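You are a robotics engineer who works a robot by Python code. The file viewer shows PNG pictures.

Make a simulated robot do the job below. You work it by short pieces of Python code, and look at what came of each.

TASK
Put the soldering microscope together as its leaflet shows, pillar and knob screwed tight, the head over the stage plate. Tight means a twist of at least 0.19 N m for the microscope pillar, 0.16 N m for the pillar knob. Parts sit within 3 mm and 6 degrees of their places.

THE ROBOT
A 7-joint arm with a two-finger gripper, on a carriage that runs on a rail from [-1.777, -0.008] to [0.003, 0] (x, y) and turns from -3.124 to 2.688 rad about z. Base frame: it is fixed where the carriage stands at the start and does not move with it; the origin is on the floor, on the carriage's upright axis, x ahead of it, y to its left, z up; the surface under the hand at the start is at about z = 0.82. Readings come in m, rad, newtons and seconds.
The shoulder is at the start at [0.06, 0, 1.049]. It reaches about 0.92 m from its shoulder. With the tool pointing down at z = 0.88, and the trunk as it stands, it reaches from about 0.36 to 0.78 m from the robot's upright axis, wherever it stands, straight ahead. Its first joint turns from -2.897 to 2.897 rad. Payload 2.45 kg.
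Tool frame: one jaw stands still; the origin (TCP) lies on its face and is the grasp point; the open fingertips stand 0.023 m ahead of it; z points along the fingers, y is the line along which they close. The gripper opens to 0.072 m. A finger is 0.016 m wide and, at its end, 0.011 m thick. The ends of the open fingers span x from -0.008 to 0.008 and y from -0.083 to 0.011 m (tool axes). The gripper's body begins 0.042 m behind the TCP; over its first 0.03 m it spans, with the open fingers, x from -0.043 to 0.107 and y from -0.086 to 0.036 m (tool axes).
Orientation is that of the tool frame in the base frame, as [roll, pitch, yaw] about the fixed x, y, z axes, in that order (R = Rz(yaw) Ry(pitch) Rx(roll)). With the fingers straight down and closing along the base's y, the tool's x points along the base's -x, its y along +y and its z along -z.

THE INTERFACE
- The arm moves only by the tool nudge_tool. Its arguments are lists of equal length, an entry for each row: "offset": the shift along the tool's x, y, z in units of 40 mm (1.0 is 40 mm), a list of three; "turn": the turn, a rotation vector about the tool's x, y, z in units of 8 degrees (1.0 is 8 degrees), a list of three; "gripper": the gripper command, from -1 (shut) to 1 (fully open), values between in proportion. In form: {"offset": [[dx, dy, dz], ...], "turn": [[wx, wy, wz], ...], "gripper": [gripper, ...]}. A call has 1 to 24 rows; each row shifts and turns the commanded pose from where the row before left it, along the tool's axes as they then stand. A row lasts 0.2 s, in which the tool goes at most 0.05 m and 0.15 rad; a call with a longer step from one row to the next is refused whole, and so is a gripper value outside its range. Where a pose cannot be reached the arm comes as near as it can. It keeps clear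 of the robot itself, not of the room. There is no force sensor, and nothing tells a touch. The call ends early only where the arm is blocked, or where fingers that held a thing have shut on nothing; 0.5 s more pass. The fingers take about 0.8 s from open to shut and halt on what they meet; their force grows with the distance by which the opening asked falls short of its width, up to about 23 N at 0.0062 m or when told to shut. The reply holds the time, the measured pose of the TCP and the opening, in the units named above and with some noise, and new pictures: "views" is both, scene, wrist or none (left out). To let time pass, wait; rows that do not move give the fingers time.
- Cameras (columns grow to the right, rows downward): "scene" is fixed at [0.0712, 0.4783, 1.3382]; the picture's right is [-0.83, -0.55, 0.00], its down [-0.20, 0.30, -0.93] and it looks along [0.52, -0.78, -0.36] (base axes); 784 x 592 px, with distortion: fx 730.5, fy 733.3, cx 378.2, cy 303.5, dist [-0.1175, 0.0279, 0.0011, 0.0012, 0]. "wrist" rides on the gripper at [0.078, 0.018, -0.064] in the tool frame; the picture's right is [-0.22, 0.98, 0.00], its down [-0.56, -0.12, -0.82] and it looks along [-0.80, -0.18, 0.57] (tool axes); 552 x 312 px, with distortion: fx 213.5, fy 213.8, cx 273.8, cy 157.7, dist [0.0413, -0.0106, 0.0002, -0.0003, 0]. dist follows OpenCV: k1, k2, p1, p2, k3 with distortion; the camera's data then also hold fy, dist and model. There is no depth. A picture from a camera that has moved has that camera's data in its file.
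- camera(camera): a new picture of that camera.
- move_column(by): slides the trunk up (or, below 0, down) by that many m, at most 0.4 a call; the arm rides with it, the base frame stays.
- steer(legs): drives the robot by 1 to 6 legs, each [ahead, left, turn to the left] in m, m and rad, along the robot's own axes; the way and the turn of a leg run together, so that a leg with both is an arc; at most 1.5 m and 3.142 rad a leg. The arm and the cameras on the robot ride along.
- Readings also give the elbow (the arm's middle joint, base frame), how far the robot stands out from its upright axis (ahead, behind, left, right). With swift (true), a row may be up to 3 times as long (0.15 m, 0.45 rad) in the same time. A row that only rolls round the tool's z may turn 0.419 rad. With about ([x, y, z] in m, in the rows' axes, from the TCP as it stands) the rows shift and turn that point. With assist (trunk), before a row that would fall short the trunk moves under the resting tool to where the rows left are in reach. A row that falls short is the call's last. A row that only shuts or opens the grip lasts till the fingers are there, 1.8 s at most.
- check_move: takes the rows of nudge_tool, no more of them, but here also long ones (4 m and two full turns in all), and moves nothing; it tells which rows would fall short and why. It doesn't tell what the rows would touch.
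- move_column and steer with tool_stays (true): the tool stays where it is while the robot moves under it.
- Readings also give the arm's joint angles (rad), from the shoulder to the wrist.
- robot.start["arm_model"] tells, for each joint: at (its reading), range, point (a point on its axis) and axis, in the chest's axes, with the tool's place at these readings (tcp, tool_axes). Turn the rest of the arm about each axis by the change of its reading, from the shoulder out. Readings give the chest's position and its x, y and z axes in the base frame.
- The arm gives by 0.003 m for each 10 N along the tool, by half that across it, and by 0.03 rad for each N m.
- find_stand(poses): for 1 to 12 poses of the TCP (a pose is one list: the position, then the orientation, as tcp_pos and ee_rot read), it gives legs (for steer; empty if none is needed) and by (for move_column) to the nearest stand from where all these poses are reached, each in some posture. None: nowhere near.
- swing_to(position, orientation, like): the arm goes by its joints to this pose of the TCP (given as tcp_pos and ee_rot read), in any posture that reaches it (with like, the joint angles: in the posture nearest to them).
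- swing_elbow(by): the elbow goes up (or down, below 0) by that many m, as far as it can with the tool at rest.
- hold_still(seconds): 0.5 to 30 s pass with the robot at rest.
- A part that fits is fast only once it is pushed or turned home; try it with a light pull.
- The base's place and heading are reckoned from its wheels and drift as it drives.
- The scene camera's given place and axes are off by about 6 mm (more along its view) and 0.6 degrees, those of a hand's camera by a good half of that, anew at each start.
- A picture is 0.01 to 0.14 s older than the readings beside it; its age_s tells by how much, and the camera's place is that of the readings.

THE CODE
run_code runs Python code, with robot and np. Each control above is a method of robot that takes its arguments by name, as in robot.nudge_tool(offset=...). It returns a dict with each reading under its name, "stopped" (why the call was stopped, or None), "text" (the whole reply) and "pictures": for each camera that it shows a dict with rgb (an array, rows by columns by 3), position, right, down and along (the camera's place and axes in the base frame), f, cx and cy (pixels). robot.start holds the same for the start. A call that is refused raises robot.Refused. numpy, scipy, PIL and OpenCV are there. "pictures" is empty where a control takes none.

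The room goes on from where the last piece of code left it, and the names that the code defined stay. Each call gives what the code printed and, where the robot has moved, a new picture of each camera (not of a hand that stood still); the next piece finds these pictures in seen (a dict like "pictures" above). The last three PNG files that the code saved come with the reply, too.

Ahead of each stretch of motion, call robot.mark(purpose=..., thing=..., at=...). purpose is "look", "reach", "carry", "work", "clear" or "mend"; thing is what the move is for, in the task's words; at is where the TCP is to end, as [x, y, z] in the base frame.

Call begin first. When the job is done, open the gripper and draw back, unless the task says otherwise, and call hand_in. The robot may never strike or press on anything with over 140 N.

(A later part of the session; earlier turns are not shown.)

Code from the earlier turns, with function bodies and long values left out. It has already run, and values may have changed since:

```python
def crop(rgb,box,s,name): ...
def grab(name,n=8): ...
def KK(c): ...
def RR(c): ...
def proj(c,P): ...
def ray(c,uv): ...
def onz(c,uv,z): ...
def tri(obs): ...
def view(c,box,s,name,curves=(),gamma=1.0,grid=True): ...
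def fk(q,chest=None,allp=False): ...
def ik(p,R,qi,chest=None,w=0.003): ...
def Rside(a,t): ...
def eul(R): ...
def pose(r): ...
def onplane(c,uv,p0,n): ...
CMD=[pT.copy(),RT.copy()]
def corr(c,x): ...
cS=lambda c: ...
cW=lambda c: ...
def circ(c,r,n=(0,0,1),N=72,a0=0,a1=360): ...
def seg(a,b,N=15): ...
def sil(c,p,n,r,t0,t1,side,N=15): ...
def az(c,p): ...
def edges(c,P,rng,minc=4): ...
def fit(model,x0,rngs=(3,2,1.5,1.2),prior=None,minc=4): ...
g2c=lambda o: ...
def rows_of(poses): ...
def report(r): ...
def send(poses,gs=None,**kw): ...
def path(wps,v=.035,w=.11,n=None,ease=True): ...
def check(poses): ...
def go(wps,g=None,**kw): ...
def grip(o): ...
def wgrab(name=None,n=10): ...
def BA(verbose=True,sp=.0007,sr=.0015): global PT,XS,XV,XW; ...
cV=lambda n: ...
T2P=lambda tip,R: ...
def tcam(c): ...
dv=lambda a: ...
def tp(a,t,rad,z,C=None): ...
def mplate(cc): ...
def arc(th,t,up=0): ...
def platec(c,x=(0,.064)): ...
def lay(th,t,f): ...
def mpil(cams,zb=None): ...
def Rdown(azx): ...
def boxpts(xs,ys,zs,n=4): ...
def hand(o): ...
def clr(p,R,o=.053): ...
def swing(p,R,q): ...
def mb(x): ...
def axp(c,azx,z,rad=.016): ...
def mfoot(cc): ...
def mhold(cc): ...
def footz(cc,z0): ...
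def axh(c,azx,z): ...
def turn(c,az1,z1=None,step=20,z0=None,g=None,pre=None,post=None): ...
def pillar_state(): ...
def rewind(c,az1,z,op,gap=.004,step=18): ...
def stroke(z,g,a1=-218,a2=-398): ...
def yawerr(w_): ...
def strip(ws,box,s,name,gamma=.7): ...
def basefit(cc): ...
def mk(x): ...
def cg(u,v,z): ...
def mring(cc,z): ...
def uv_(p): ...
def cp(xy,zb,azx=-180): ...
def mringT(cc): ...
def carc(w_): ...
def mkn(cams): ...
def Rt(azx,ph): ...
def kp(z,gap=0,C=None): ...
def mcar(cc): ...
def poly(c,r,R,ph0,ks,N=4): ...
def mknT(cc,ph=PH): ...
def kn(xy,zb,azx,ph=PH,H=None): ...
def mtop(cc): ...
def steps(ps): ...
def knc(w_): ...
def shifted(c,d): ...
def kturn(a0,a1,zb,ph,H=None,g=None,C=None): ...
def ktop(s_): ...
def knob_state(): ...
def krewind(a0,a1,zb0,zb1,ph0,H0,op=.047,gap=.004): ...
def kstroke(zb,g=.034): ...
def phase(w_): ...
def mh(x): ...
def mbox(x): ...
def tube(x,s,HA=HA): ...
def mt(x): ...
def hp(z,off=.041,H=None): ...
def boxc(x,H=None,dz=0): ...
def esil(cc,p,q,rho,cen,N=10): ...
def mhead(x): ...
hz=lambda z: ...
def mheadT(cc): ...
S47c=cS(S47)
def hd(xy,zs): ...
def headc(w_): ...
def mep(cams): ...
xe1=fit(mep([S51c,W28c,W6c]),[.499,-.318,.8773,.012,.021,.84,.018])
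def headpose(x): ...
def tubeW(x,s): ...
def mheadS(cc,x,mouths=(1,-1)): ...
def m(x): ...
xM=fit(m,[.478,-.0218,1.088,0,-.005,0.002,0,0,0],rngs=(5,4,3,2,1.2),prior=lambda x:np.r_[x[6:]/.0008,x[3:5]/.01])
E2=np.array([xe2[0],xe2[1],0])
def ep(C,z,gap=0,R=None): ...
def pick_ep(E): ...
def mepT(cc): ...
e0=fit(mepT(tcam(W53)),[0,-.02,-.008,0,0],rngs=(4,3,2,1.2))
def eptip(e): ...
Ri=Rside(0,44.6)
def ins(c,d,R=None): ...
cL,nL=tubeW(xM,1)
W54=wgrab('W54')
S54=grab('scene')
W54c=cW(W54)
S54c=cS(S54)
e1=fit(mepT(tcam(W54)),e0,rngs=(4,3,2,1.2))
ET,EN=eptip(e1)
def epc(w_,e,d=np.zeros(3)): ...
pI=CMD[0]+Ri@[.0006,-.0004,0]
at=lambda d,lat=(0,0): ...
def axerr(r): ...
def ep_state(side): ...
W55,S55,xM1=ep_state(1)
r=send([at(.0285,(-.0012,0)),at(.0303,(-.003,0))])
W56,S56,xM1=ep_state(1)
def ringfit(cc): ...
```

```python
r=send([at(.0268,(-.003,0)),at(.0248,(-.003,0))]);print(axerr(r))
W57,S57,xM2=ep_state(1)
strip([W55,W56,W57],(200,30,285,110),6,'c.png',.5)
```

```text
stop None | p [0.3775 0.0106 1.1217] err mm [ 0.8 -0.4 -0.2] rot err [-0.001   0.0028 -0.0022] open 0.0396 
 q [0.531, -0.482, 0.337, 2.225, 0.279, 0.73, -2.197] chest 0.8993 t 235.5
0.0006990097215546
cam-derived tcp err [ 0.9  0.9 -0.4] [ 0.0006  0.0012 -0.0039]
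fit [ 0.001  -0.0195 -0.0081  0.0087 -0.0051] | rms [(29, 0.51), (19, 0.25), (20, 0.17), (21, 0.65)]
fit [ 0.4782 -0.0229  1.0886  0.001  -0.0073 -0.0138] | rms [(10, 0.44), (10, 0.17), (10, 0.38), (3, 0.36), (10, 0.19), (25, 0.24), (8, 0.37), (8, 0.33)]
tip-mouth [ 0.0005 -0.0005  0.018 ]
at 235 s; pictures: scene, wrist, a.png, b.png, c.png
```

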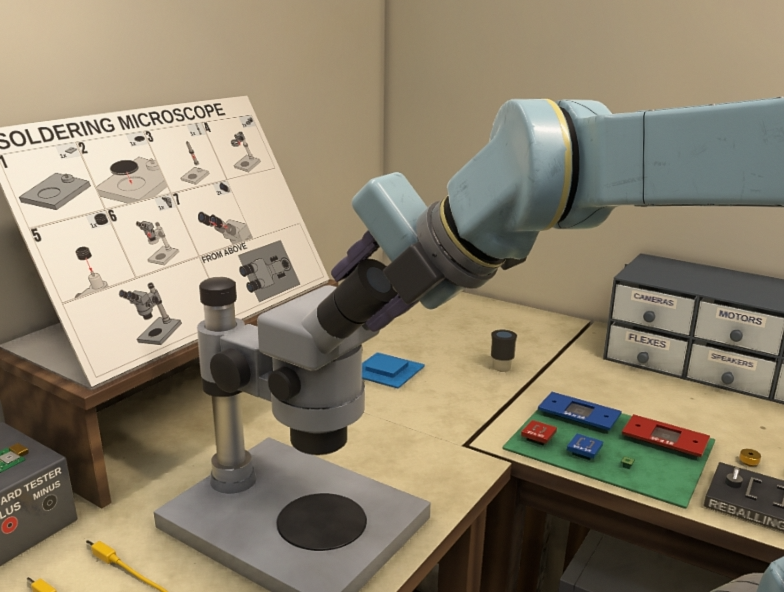

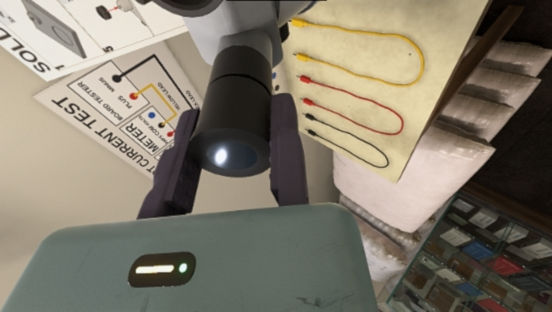

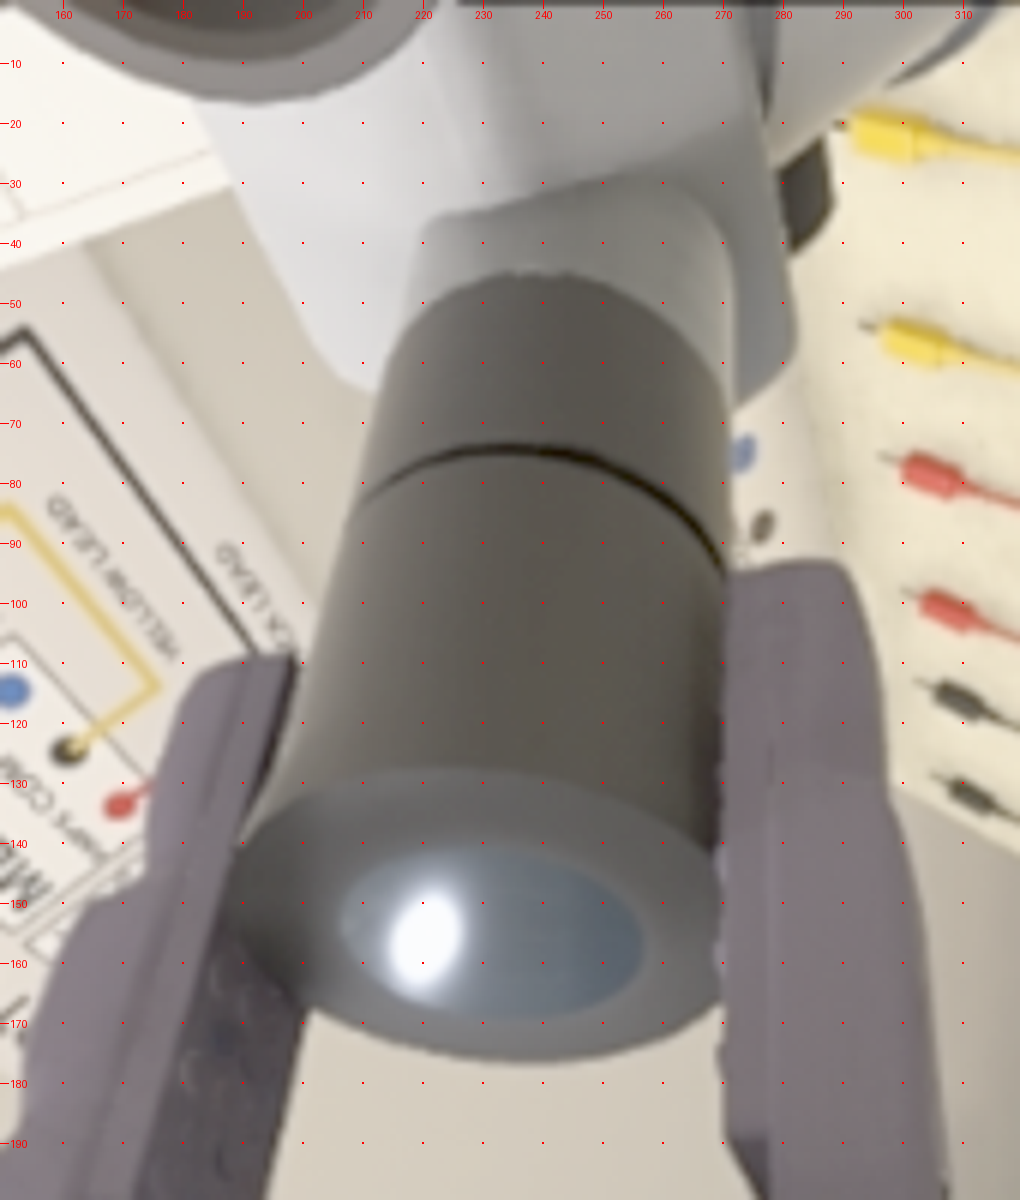

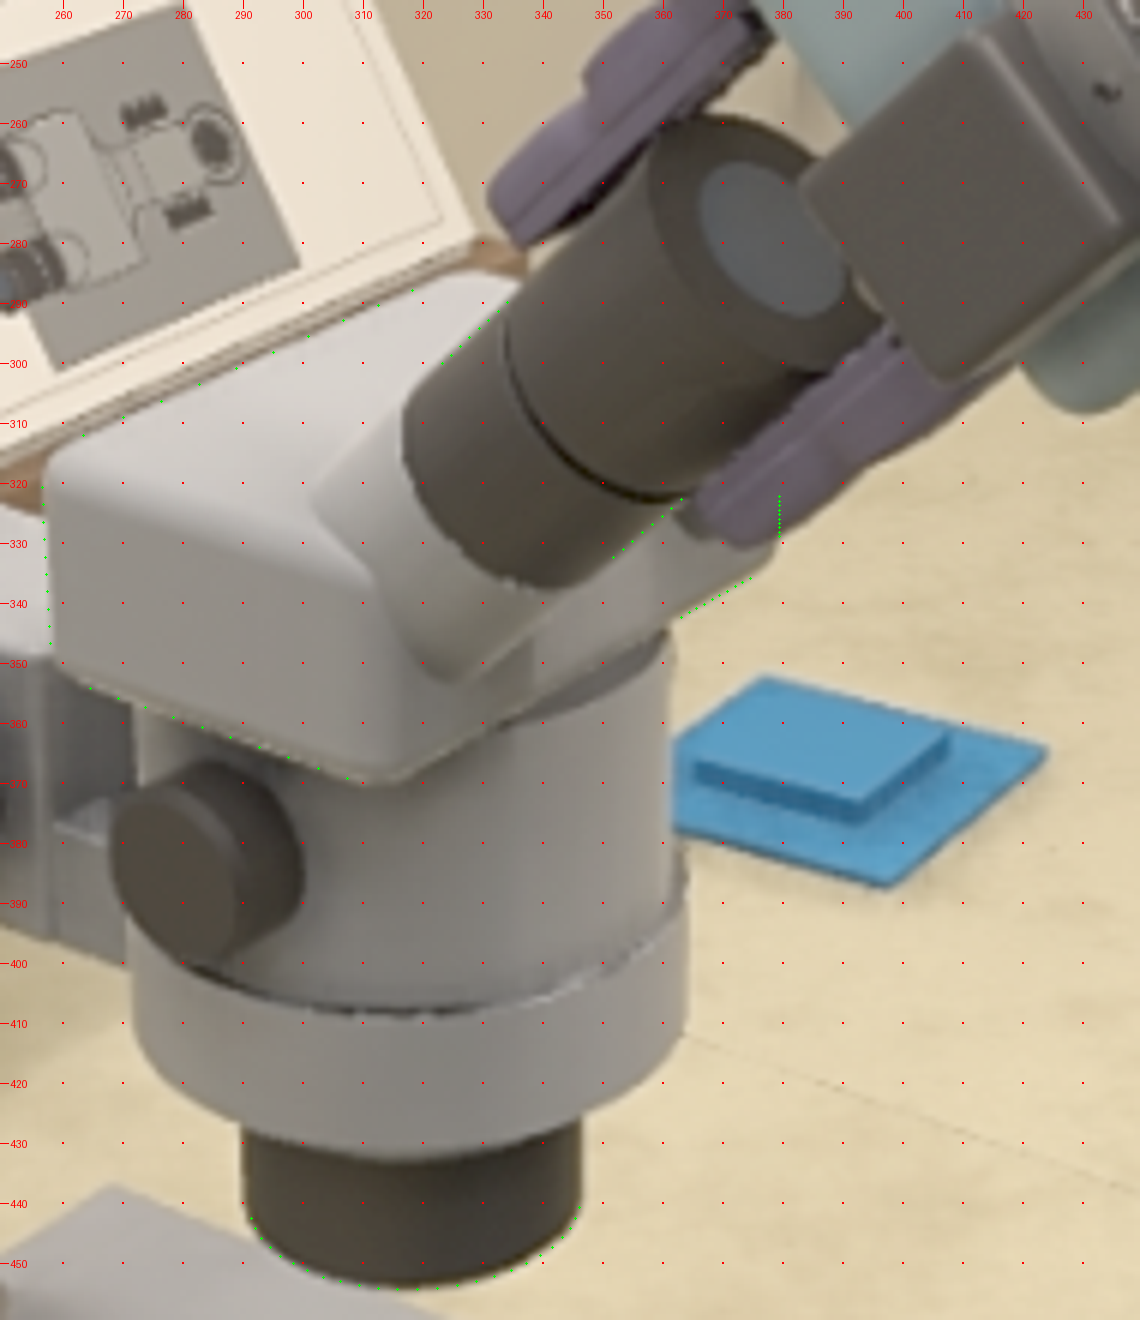

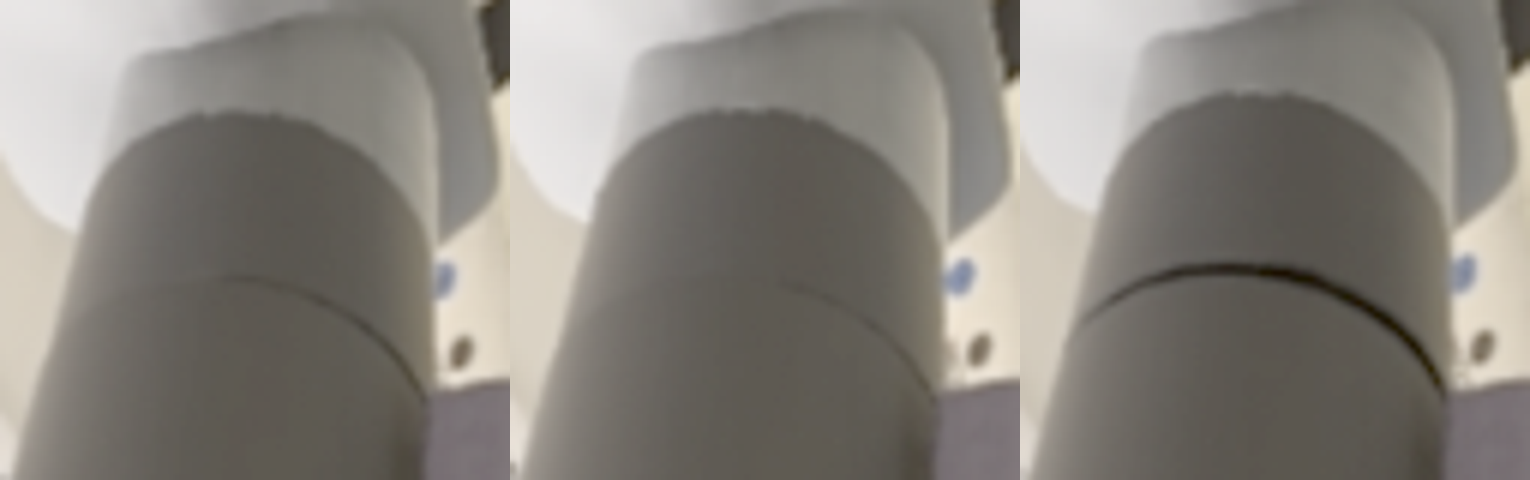

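```python
import inspect
robot.mark(purpose='work',thing='eyepiece',at=at(.032,(-.003,0))[0].tolist())
r=send([at(.029,(-.003,0)),at(.032,(-.003,0)),at(.032,(-.003,0))])
print(axerr(r), Ri.T@(pose(r)[0]-pI))
w,s,x=ep_state(1);print(x);print(ringfit(s))
```

```text
stop None | p [0.3783 0.0113 1.1199] err mm [-3.5  0.3  3.1] rot err [-0.     -0.0012 -0.0032] open 0.0396 
 q [0.529, -0.475, 0.342, 2.231, 0.288, 0.707, -2.192] chest 0.8989 t 236.1
-0.004667493946261191 [-0.0033  0.0003  0.0273]
cam-derived tcp err [-2.3  0.7  1.8] [-0.     -0.006  -0.0036]
fit [ 0.0005 -0.0198 -0.0077  0.0017 -0.0026] | rms [(29, 0.47), (19, 0.32), (20, 0.11), (15, 0.3)]
fit [ 0.4784 -0.0228  1.0887  0.0007 -0.0074 -0.0172] | rms [(10, 0.4), (10, 0.17), (10, 0.23), (1, 0.44), (10, 0.21), (25, 0.22), (8, 0.26), (8, 0.41)]
tip-mouth [-0.0003  0.      0.0207]
[ 0.4784 -0.0228  1.0887  0.0007 -0.0074 -0.0172]
fit [-0.0224  1.0009  0.046 ] | rms [(55, 0.39), (15, 0.27), (15, 0.14)]
[-0.0224  1.0009  0.046 ]
at 236 s; pictures: scene, wrist, a.png, b.png
```

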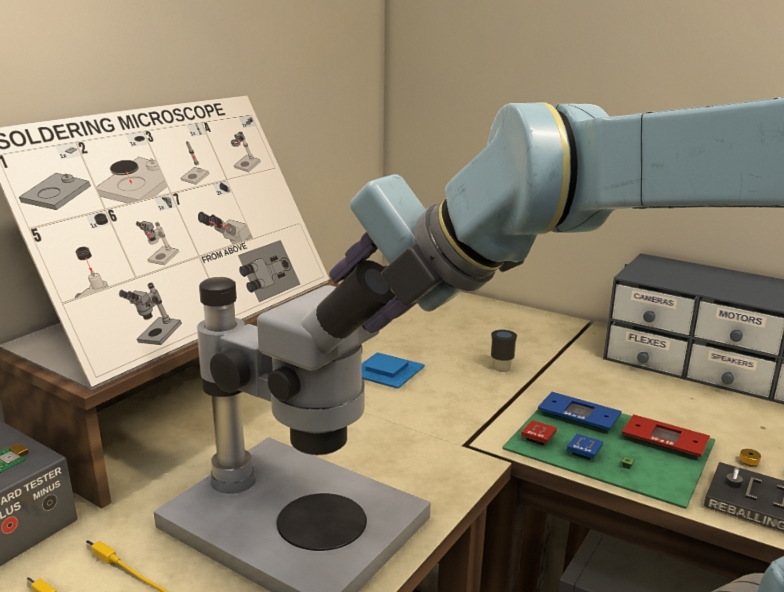

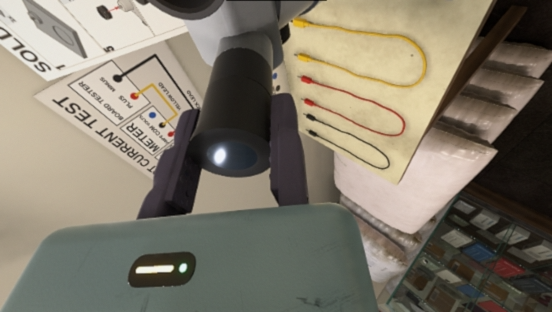

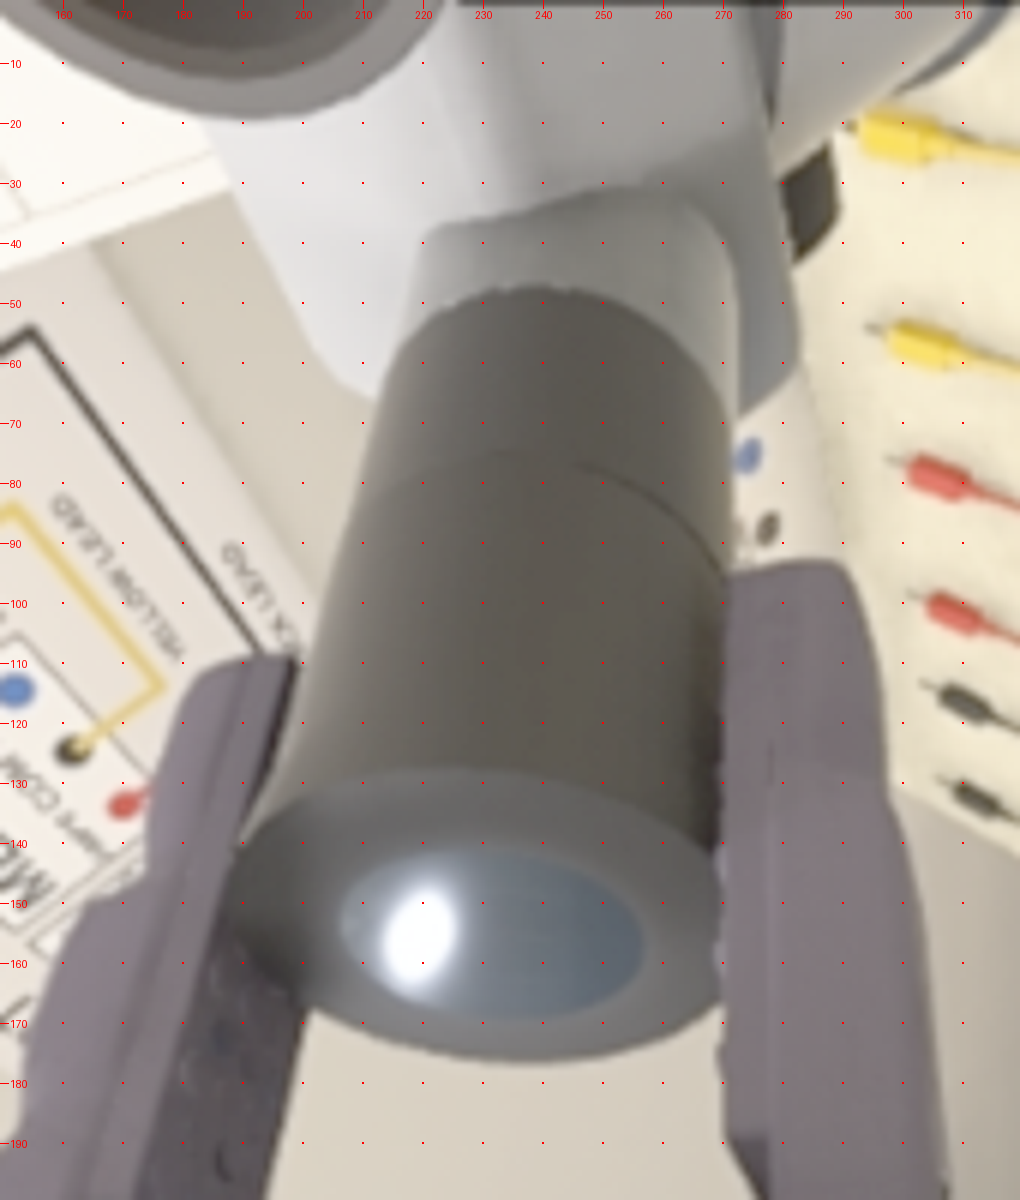

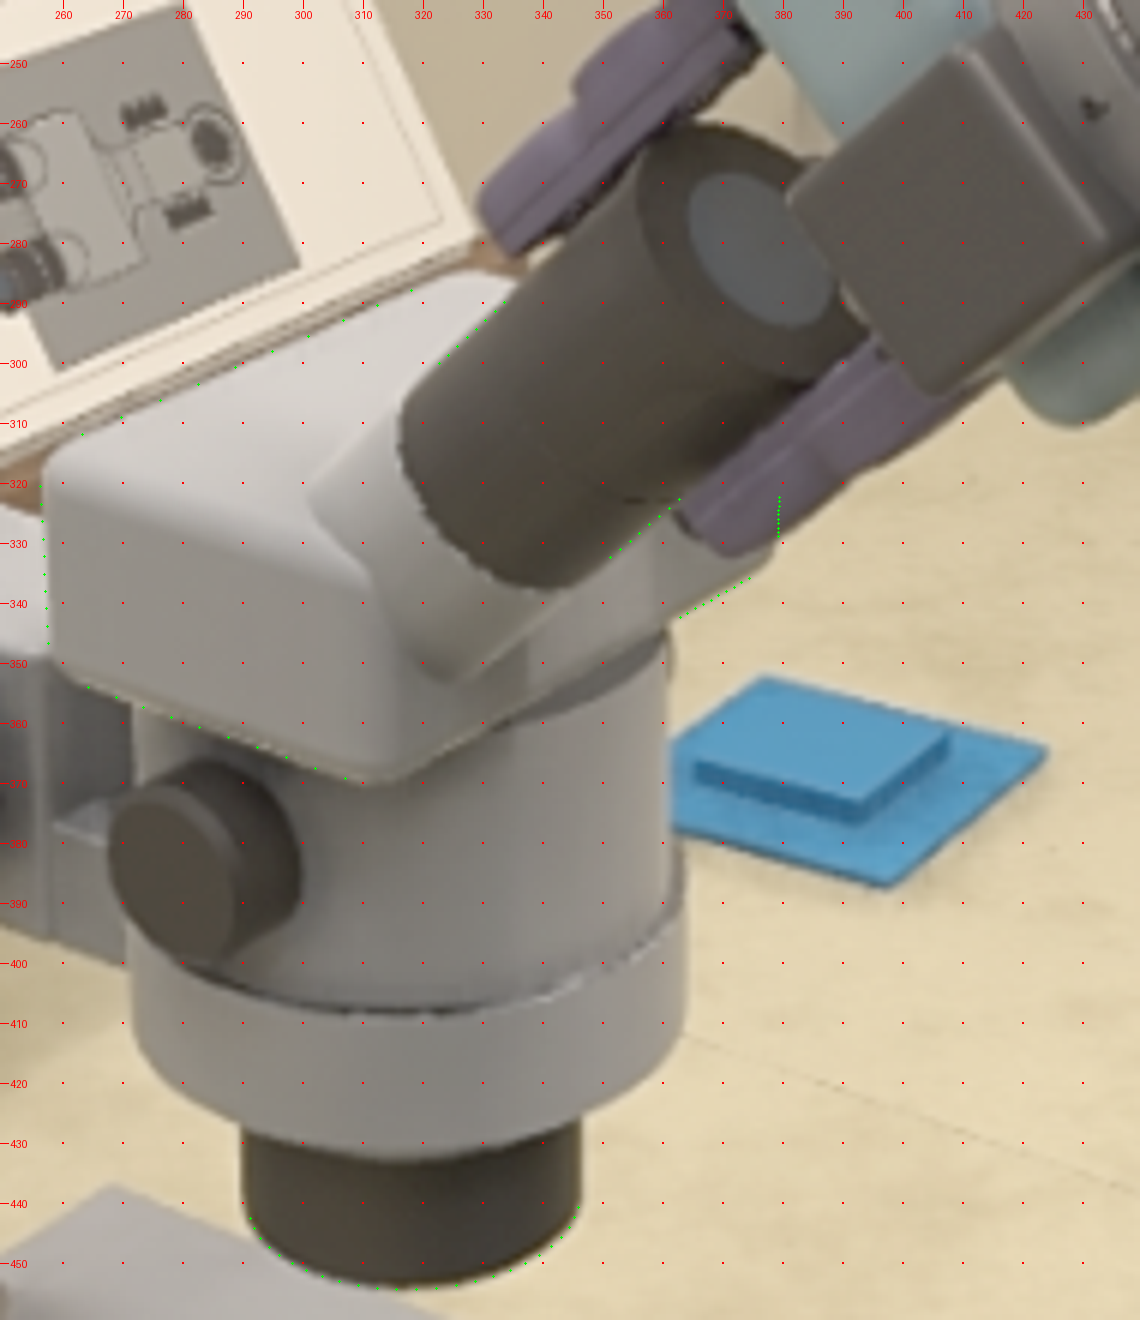

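```python
robot.mark(purpose='work',thing='eyepiece',at=at(.026,(-.003,0))[0].tolist())
r=send([at(.026,(-.003,0))])
print(axerr(r), Ri.T@(pose(r)[0]-pI))
w,s,x=ep_state(1);print(x);print(ringfit(s))
```

```text
stop None | p [0.376  0.011  1.1204] err mm [-1.5  0.  -0.6] rot err [ 0.      0.0008 -0.0032] open 0.0396 
 q [0.527, -0.48, 0.337, 2.229, 0.279, 0.721, -2.194] chest 0.8983 t 236.8
-0.0006562303785382777 [-0.003   0.0015  0.0253]
cam-derived tcp err [ 0.1  0.7 -1.2] [ 0.001   0.0007 -0.0037]
fit [ 0.001  -0.0196 -0.0081  0.011  -0.0046] | rms [(27, 0.47), (19, 0.24), (20, 0.19), (23, 0.55)]
fit [ 0.4782 -0.0229  1.0886  0.0012 -0.0075 -0.0156] | rms [(10, 0.41), (10, 0.14), (10, 0.36), (3, 0.38), (10, 0.2), (25, 0.25), (8, 0.35), (8, 0.34)]
tip-mouth [0.0007 0.001  0.0184]
[ 0.4782 -0.0229  1.0886  0.0012 -0.0075 -0.0156]
fit [-0.0226  1.0007  0.046 ] | rms [(56, 0.4), (15, 0.24), (15, 0.14)]
[-0.0226  1.0007  0.046 ]
at 237 s; pictures: scene, wrist, a.png, b.png
```

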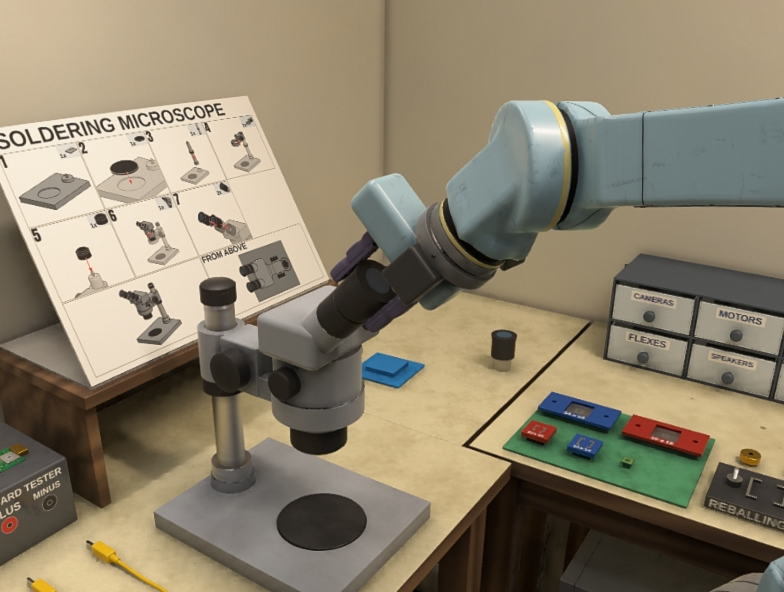

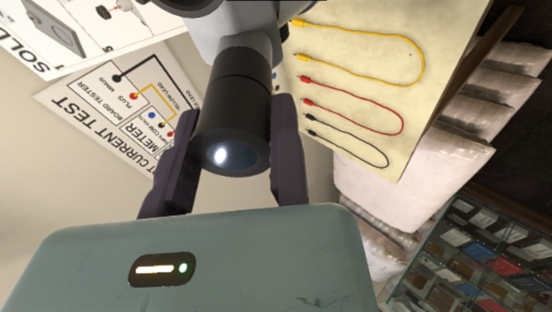

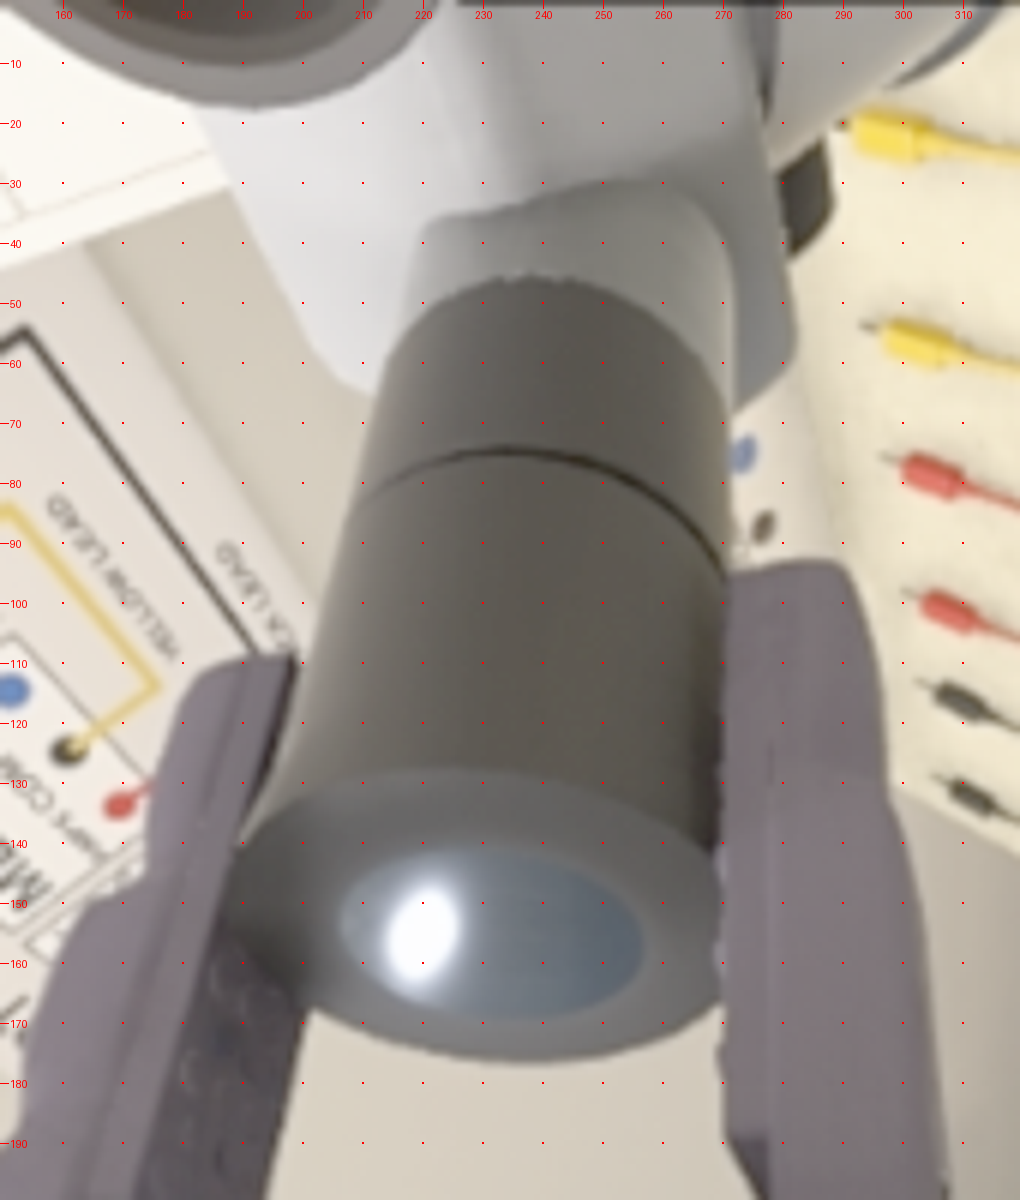

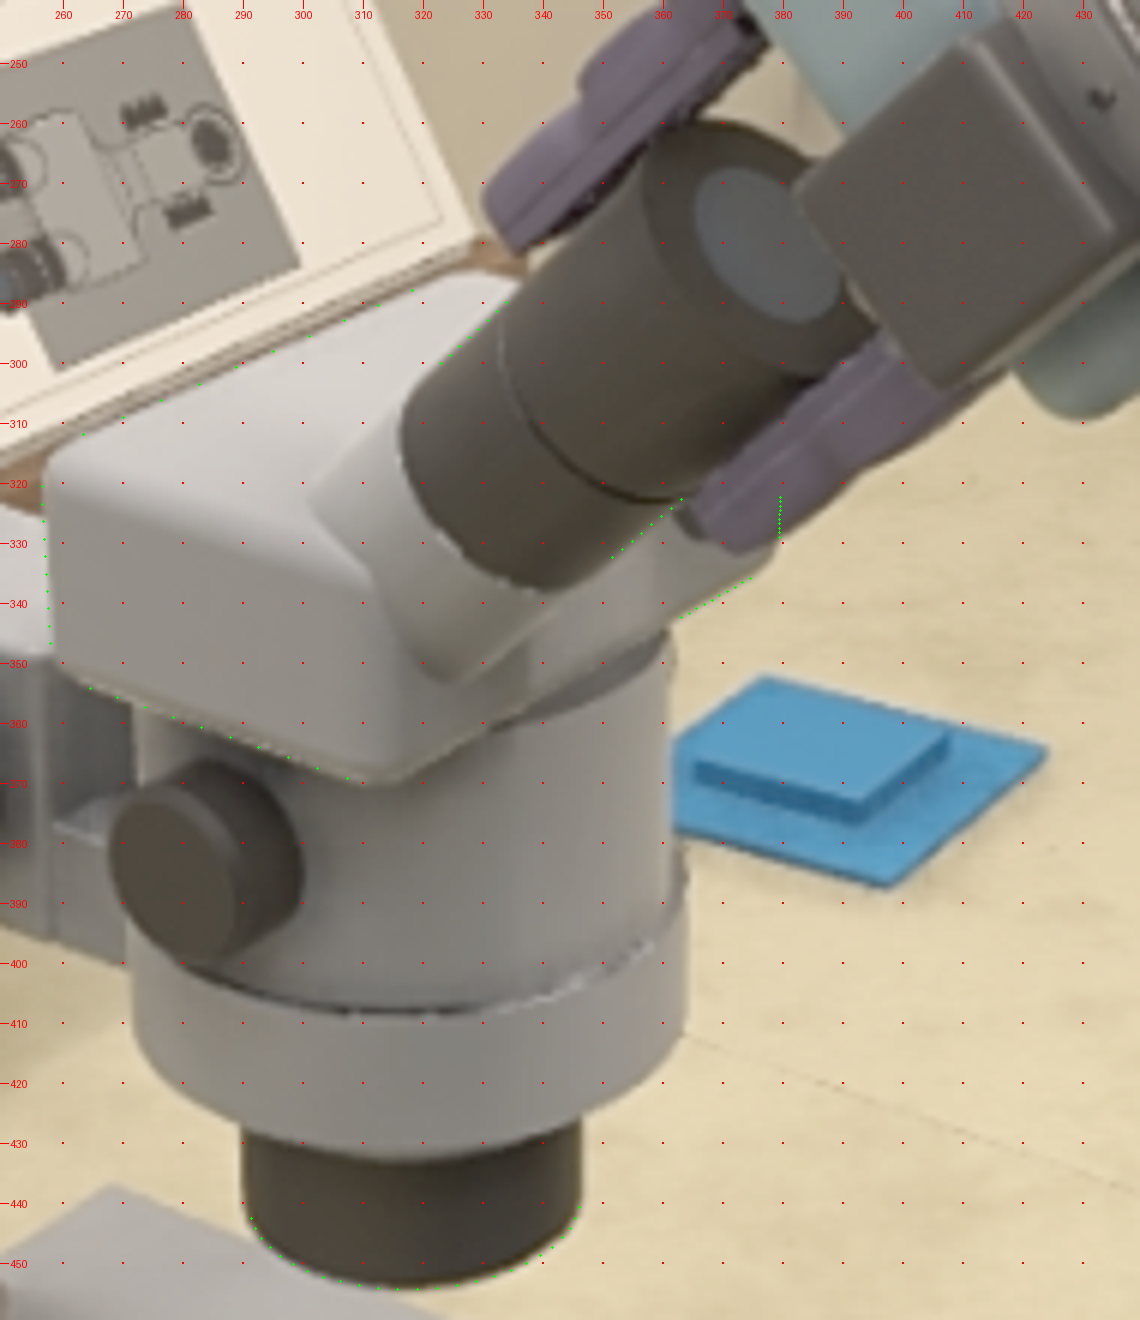

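```python
s=cS(grab('scene'))
xe2=fit(mep([s]),np.r_[E2[:2],xe1[2:]],prior=lambda x:(x[2:]-xe1[2:])/np.array([.001,.0001,.0002,.001,.0002]))
print(E2,xe2,xe1)
view(s,(470,310,540,390),8,'a.png',[P for c,P in mep([s])(xe2)],gamma=.7)
```

```text
fit [ 0.4965 -0.5105  0.8779  0.012   0.0201  0.8418  0.0187] | rms [(24, 0.11), (20, 0.12), (20, 0.11), (8, 0.1), (8, 0.16)]
[ 0.4968 -0.5106  0.    ] [ 0.4965 -0.5105  0.8779  0.012   0.0201  0.8418  0.0187] [ 0.4984 -0.3171  0.8778  0.012   0.0201  0.8418  0.0187]
at 237 s; pictures: a.png
```

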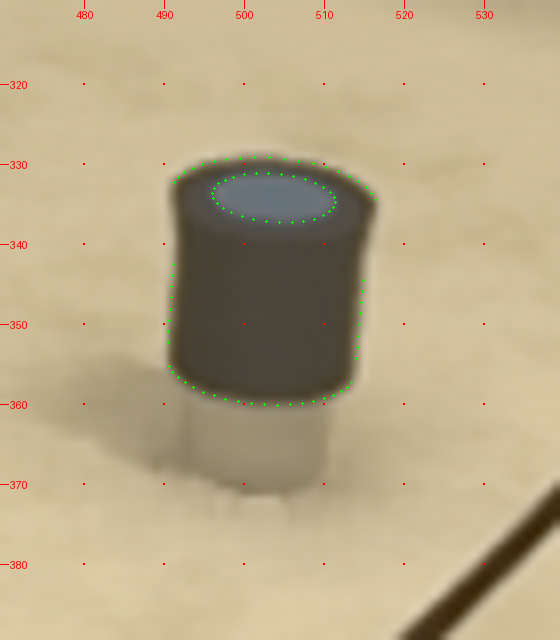

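```python
for px in [(605,358),(765,402),(590,322),(475,295),(503,444),(552,395)]:
    print(px,onz(s,px,.82))
E2=np.r_[xe2[:2],0]
sv=[CMD[0].copy(),CMD[1].copy()]
pre=[at(.028,(-.003,0)),at(.028,(-.003,0)),at(.024,(-.003,.004)),at(.005,(-.003,.005)),at(-.018,(-.003,.005))]
CMD[0],CMD[1]=pre[-1]
ps=path([([.325,-.04,1.175],Rside(0,47)),([.35,-.2,1.15],Rside(0,58)),([.44,-.43,1.03],Rside(0,82)),ep(E2,.94,.005),ep(E2,.91,.005)],v=.035)
CMD[0],CMD[1]=sv
print(len(ps));print(np.array([p for p,R in ps]))
print(check(pre[-1:]+ps))
```

```text
(605, 358) [ 0.3675 -0.6413  0.82  ]
(765, 402) [ 0.1138 -0.6286  0.82  ]
(590, 322) [ 0.4404 -0.7791  0.82  ]
(475, 295) [ 0.6818 -0.7822  0.82  ]
(503, 444) [ 0.3964 -0.3035  0.82  ]
(552, 395) [ 0.3934 -0.4688  0.82  ]
20
[[ 0.3355 -0.0033  1.1591]
 [ 0.3255 -0.033   1.1743]
 [ 0.3261 -0.0651  1.174 ]
 [ 0.3301 -0.0994  1.1702]
 [ 0.3361 -0.1347  1.1643]
 [ 0.3432 -0.1694  1.1571]
 [ 0.3505 -0.2023  1.1495]
 [ 0.3589 -0.2337  1.1404]
 [ 0.3694 -0.2649  1.1288]
 [ 0.3813 -0.2955  1.1152]
 [ 0.394  -0.3254  1.0997]
 [ 0.407  -0.3545  1.0827]
 [ 0.4197 -0.3825  1.0646]
 [ 0.4315 -0.4093  1.0457]
 [ 0.4419 -0.435   1.0262]
 [ 0.4533 -0.4641  1.0043]
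 [ 0.4642 -0.4918  0.9794]
 [ 0.4708 -0.5088  0.9516]
 [ 0.4715 -0.5105  0.9246]
 [ 0.4715 -0.5105  0.91  ]]
every row is in reach
at 237 s; pictures: scene, wrist
```

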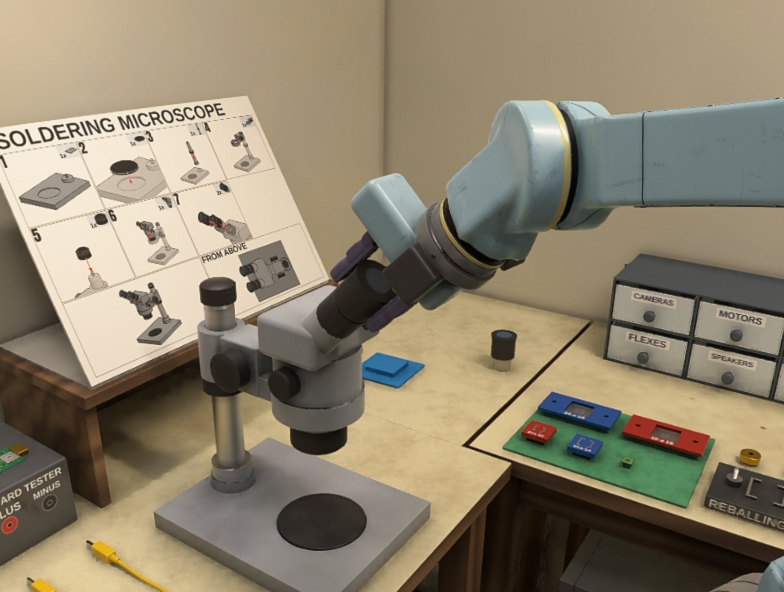

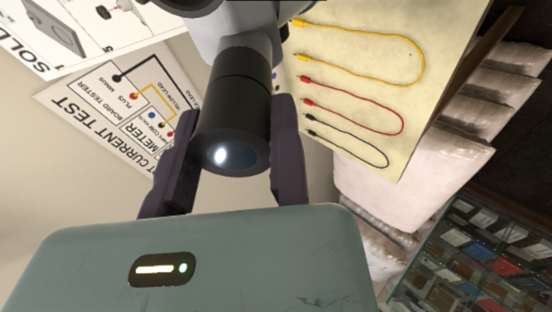

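```python
robot.mark(purpose='work',thing='eyepiece',at=pre[0][0].tolist())
r=send([at(.0282,(-.003,0))])
robot.mark(purpose='clear',thing='eyepiece',at=pre[-1][0].tolist())
r=send([at(.0282,(-.003,0)),at(.026,(-.003,.004)),at(.008,(-.003,.005)),at(-.018,(-.003,.005))],[.052]*4)
wA=wgrab();sA=cS(grab('scene'))
view(cW(wA),(150,0,320,200),6,'a.png',gamma=.5);view(sA,(250,220,440,460),5,'b.png',gamma=.6)
print(ringfit(sA))
```

```text
stop None | p [0.3792 0.0121 1.1197] err mm [0.1 1.1 0.2] rot err [-0.     -0.0012 -0.0042] open 0.0396 
 q [0.525, -0.476, 0.339, 2.231, 0.284, 0.71, -2.19] chest 0.8984 t 237.3
stop None | p [0.3422 0.0136 1.149 ] err mm [-0.5  2.6  0.7] rot err [-0.001  -0.0012 -0.0032] open 0.0515 
 q [0.524, -0.578, 0.274, 2.197, 0.227, 0.881, -2.243] chest 0.8985 t 238.9
cam-derived tcp err [ 0.2  1.8 -0.7] [-0.0008 -0.0035 -0.0037]
fit [-0.0227  1.0007  0.0461] | rms [(55, 0.37), (15, 0.29), (15, 0.12)]
[-0.0227  1.0007  0.0461]
at 239 s; pictures: scene, wrist, a.png, b.png
```

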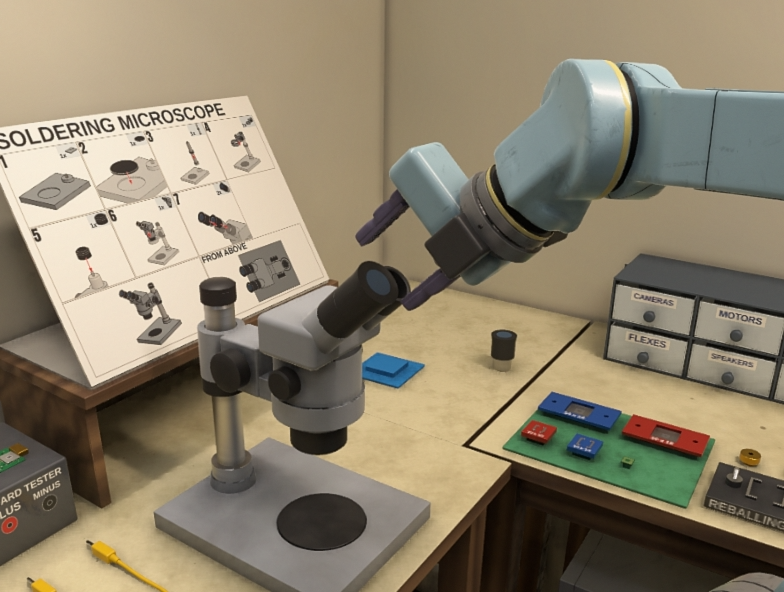

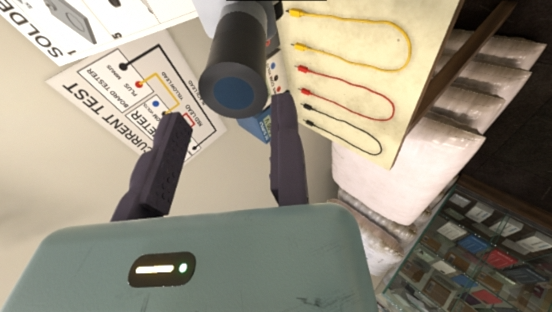

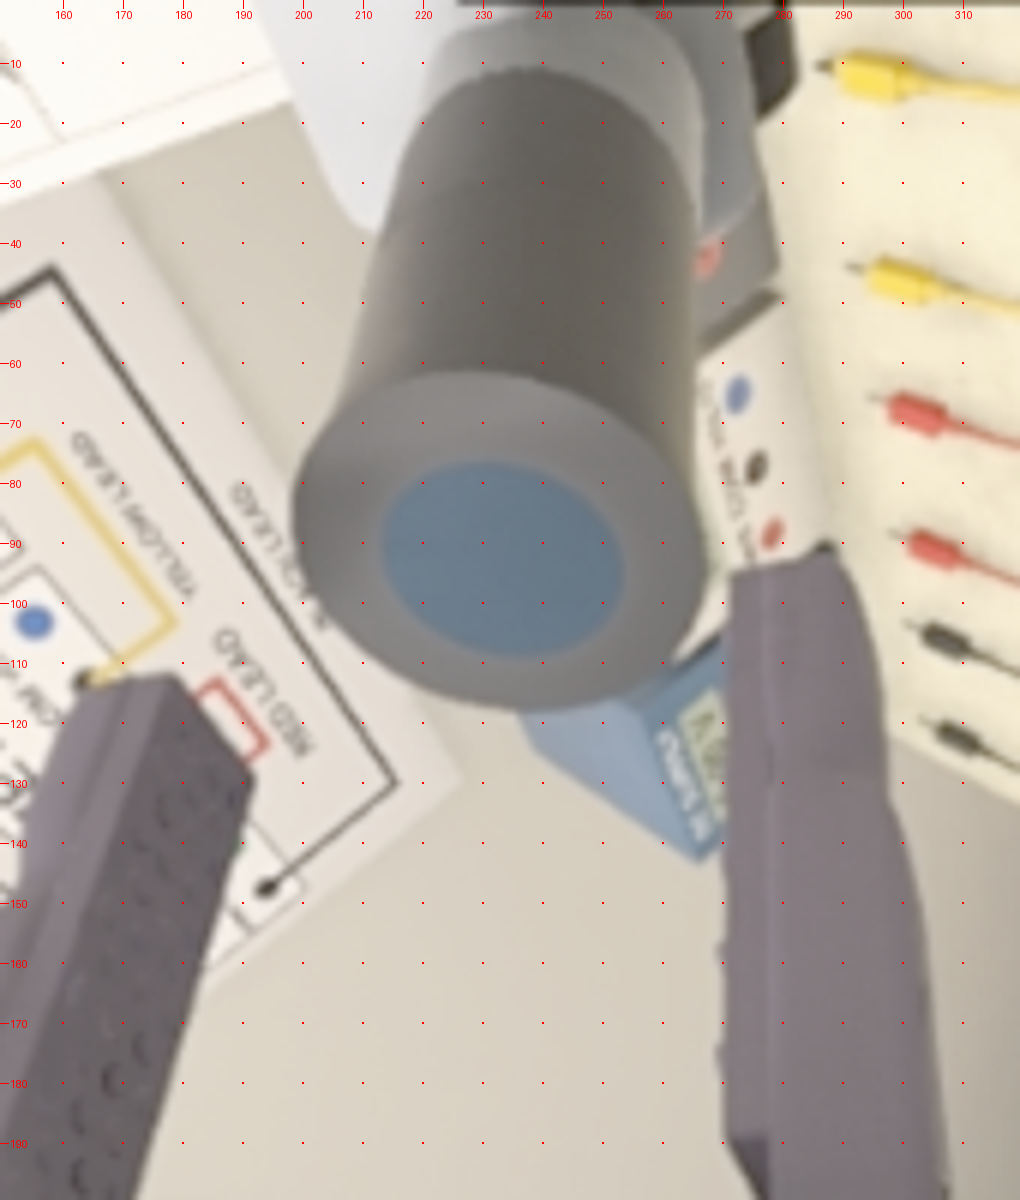

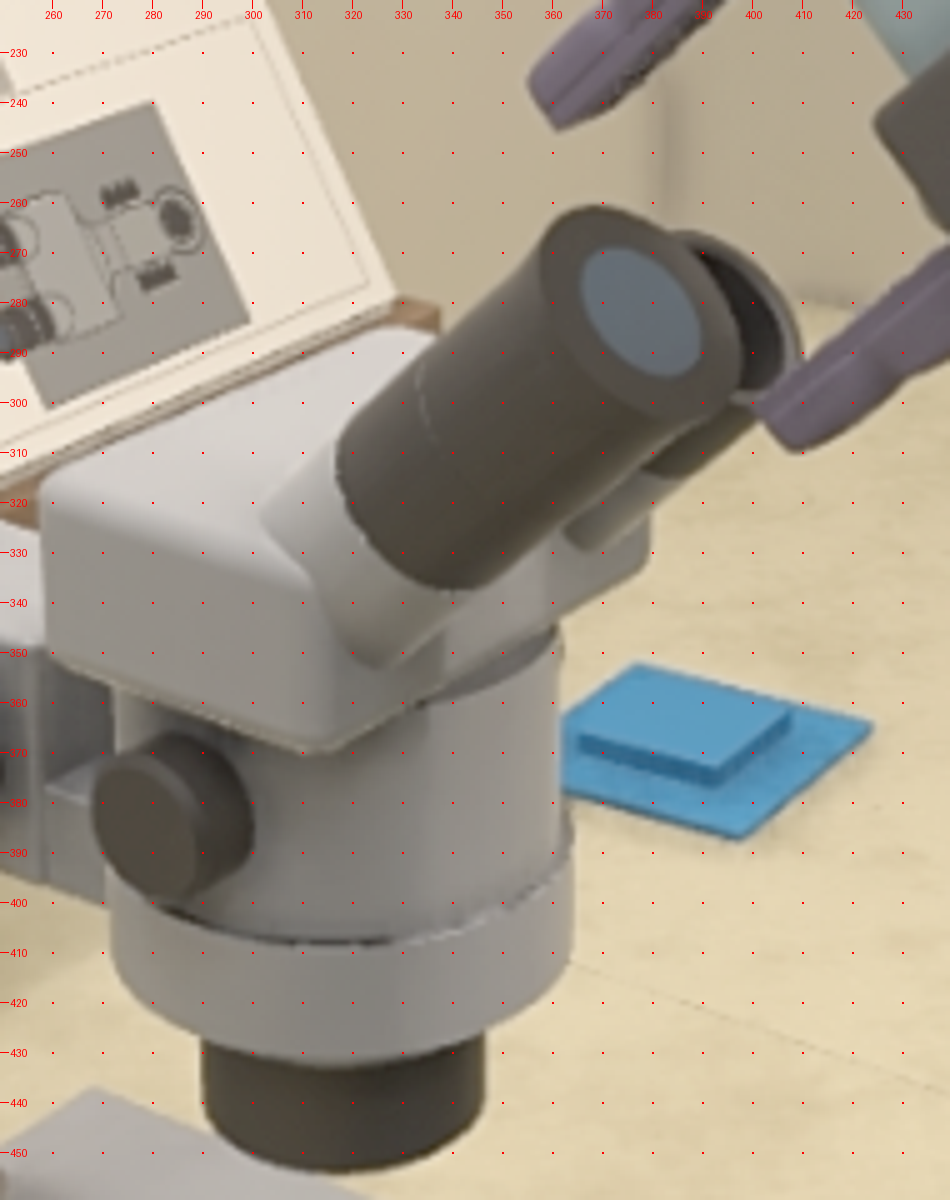

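```python
robot.mark(purpose='reach',thing='eyepiece',at=ep(E2,.870)[0].tolist())
r=go([([.325,-.04,1.175],Rside(0,47)),([.35,-.2,1.15],Rside(0,58)),([.44,-.43,1.03],Rside(0,82)),ep(E2,.94,.005),ep(E2,.908,.005)],v=.035)
w=wgrab();s=cS(grab('scene'))
xw2=fit(mep([cW(w)]),np.r_[E2[:2],xe1[2:]],prior=lambda x:(x[2:]-xe1[2:])/np.array([.001,.0001,.0002,.001,.0002]))
view(cW(w),(150,0,320,200),5,'a.png',[P for c,P in mep([cW(w)])(xw2)],gamma=.6)
```

```text
stop None | p [ 0.4712 -0.5109  0.9065] err mm [-0.3 -0.4 -1.5] rot err [-0.003   0.0016 -0.0002] open 0.0515 
 q [0.862, 0.859, -0.07, 0.972, -0.407, 1.56, -2.95] chest 0.8981 t 243.3
cam-derived tcp err [-0.3 -0.1 -1.7] [-0.0052 -0.     -0.0014]
fit [ 0.4962 -0.512   0.8777  0.012   0.02    0.8416  0.0187] | rms [(30, 0.18), (20, 0.13), (20, 0.11), (8, 0.02), (8, 0.11)]
at 243 s; pictures: scene, wrist, a.png
```

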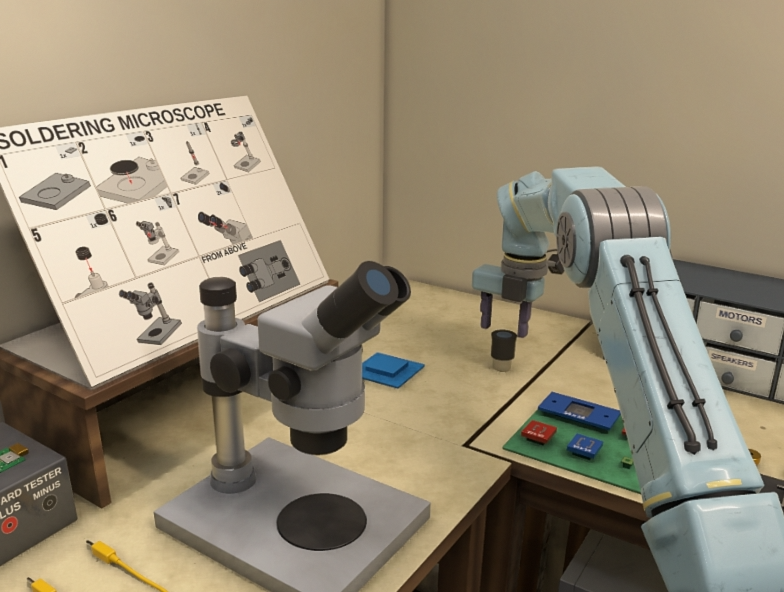

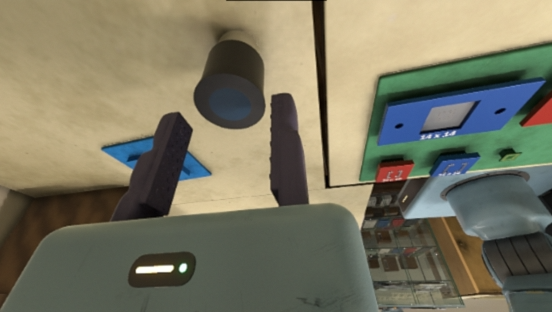

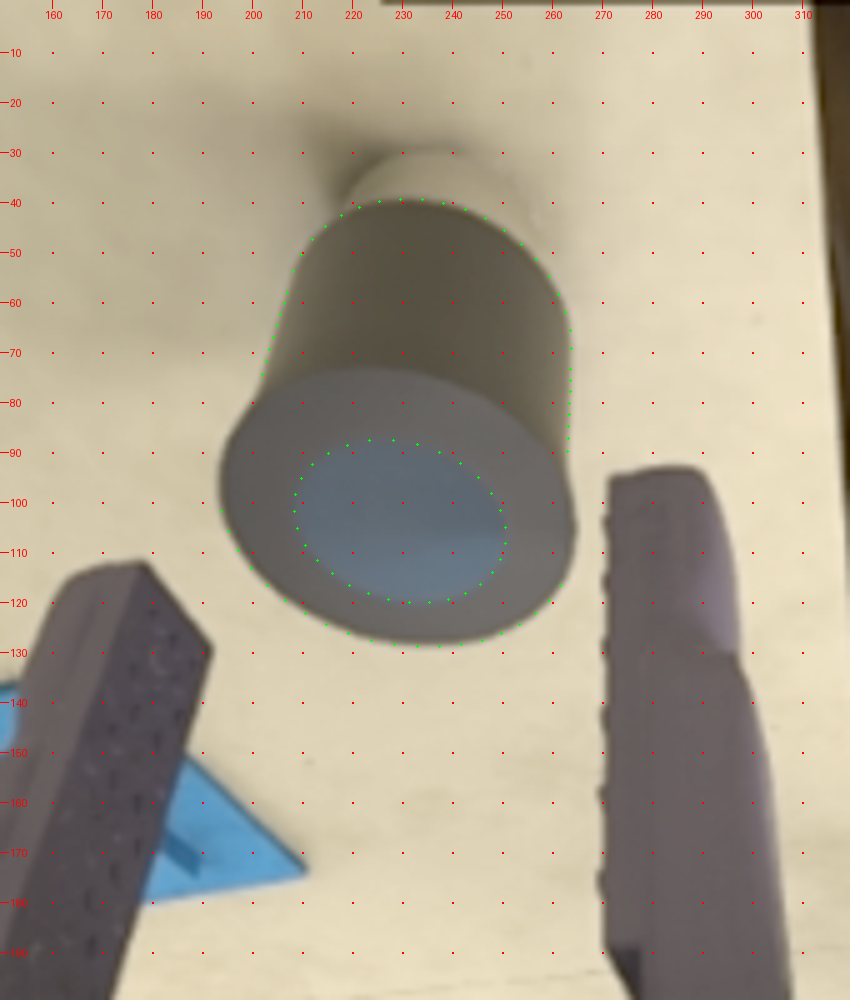

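```python
def hfit(s_):
    def m(x): return [mheadS(s_,x,())[i] for i in (0,1,2,3,4,5,6,7)]
    return fit(m,xM[:6],rngs=(4,3,2,1.2),prior=lambda x:np.r_[(x[0]-xM[0])/.0003,(x[2]-xM[2])/.0002,(x[3:5]-xM[3:5])/.003])
xM3=hfit(s);print(tubeW(xM3,-1),tubeW(xM3,1));print(ringfit(s))
E=np.array([.4964,-.5117,.001])
pick_ep(E)
w=wgrab();e2=fit(mepT(tcam(w)),e0,rngs=(4,3,2,1.2));print(eptip(e2),ET,EN)
view(cW(w),(150,0,320,200),5,'a.png',gamma=.6)
```

```text
fit [ 0.4782 -0.0232  1.0886  0.0021 -0.0078 -0.0142] | rms [(10, 0.49), (10, 0.14), (10, 0.18), (10, 0.07), (10, 0.12), (25, 0.25), (8, 0.32), (8, 0.31)]
(array([ 0.4125, -0.0544,  1.113 ]), array([-0.7125,  0.0086,  0.7016])) (array([0.4134, 0.0099, 1.1132]), array([-0.7125,  0.0086,  0.7016]))
fit [-0.0227  1.0006  0.046 ] | rms [(59, 0.41), (15, 0.25), (15, 0.12)]
[-0.0227  1.0006  0.046 ]
stop None | p [ 0.475  -0.5118  0.8703] err mm [-1.6 -0.1 -0.7] rot err [-0.003  -0.0006 -0.0002] open 0.0395 
 q [0.862, 0.894, -0.059, 1.014, -0.375, 1.463, -2.906] chest 0.8981 t 245.2
cam-derived tcp err [ 0.4  0.1 -0.2] [-0.0025 -0.0026 -0.0032]
fit [ 0.0001 -0.0198 -0.0071 -0.0082 -0.011 ] | rms [(19, 0.33), (18, 0.24), (20, 0.12), (25, 0.11)]
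(array([-0.0004, -0.0205,  0.0504]), array([-0.0082, -0.011 ,  0.9999])) [ 0.0002 -0.0196  0.0497] [-0.0081  0.0041  1.    ]
at 245 s; pictures: scene, wrist, a.png
```

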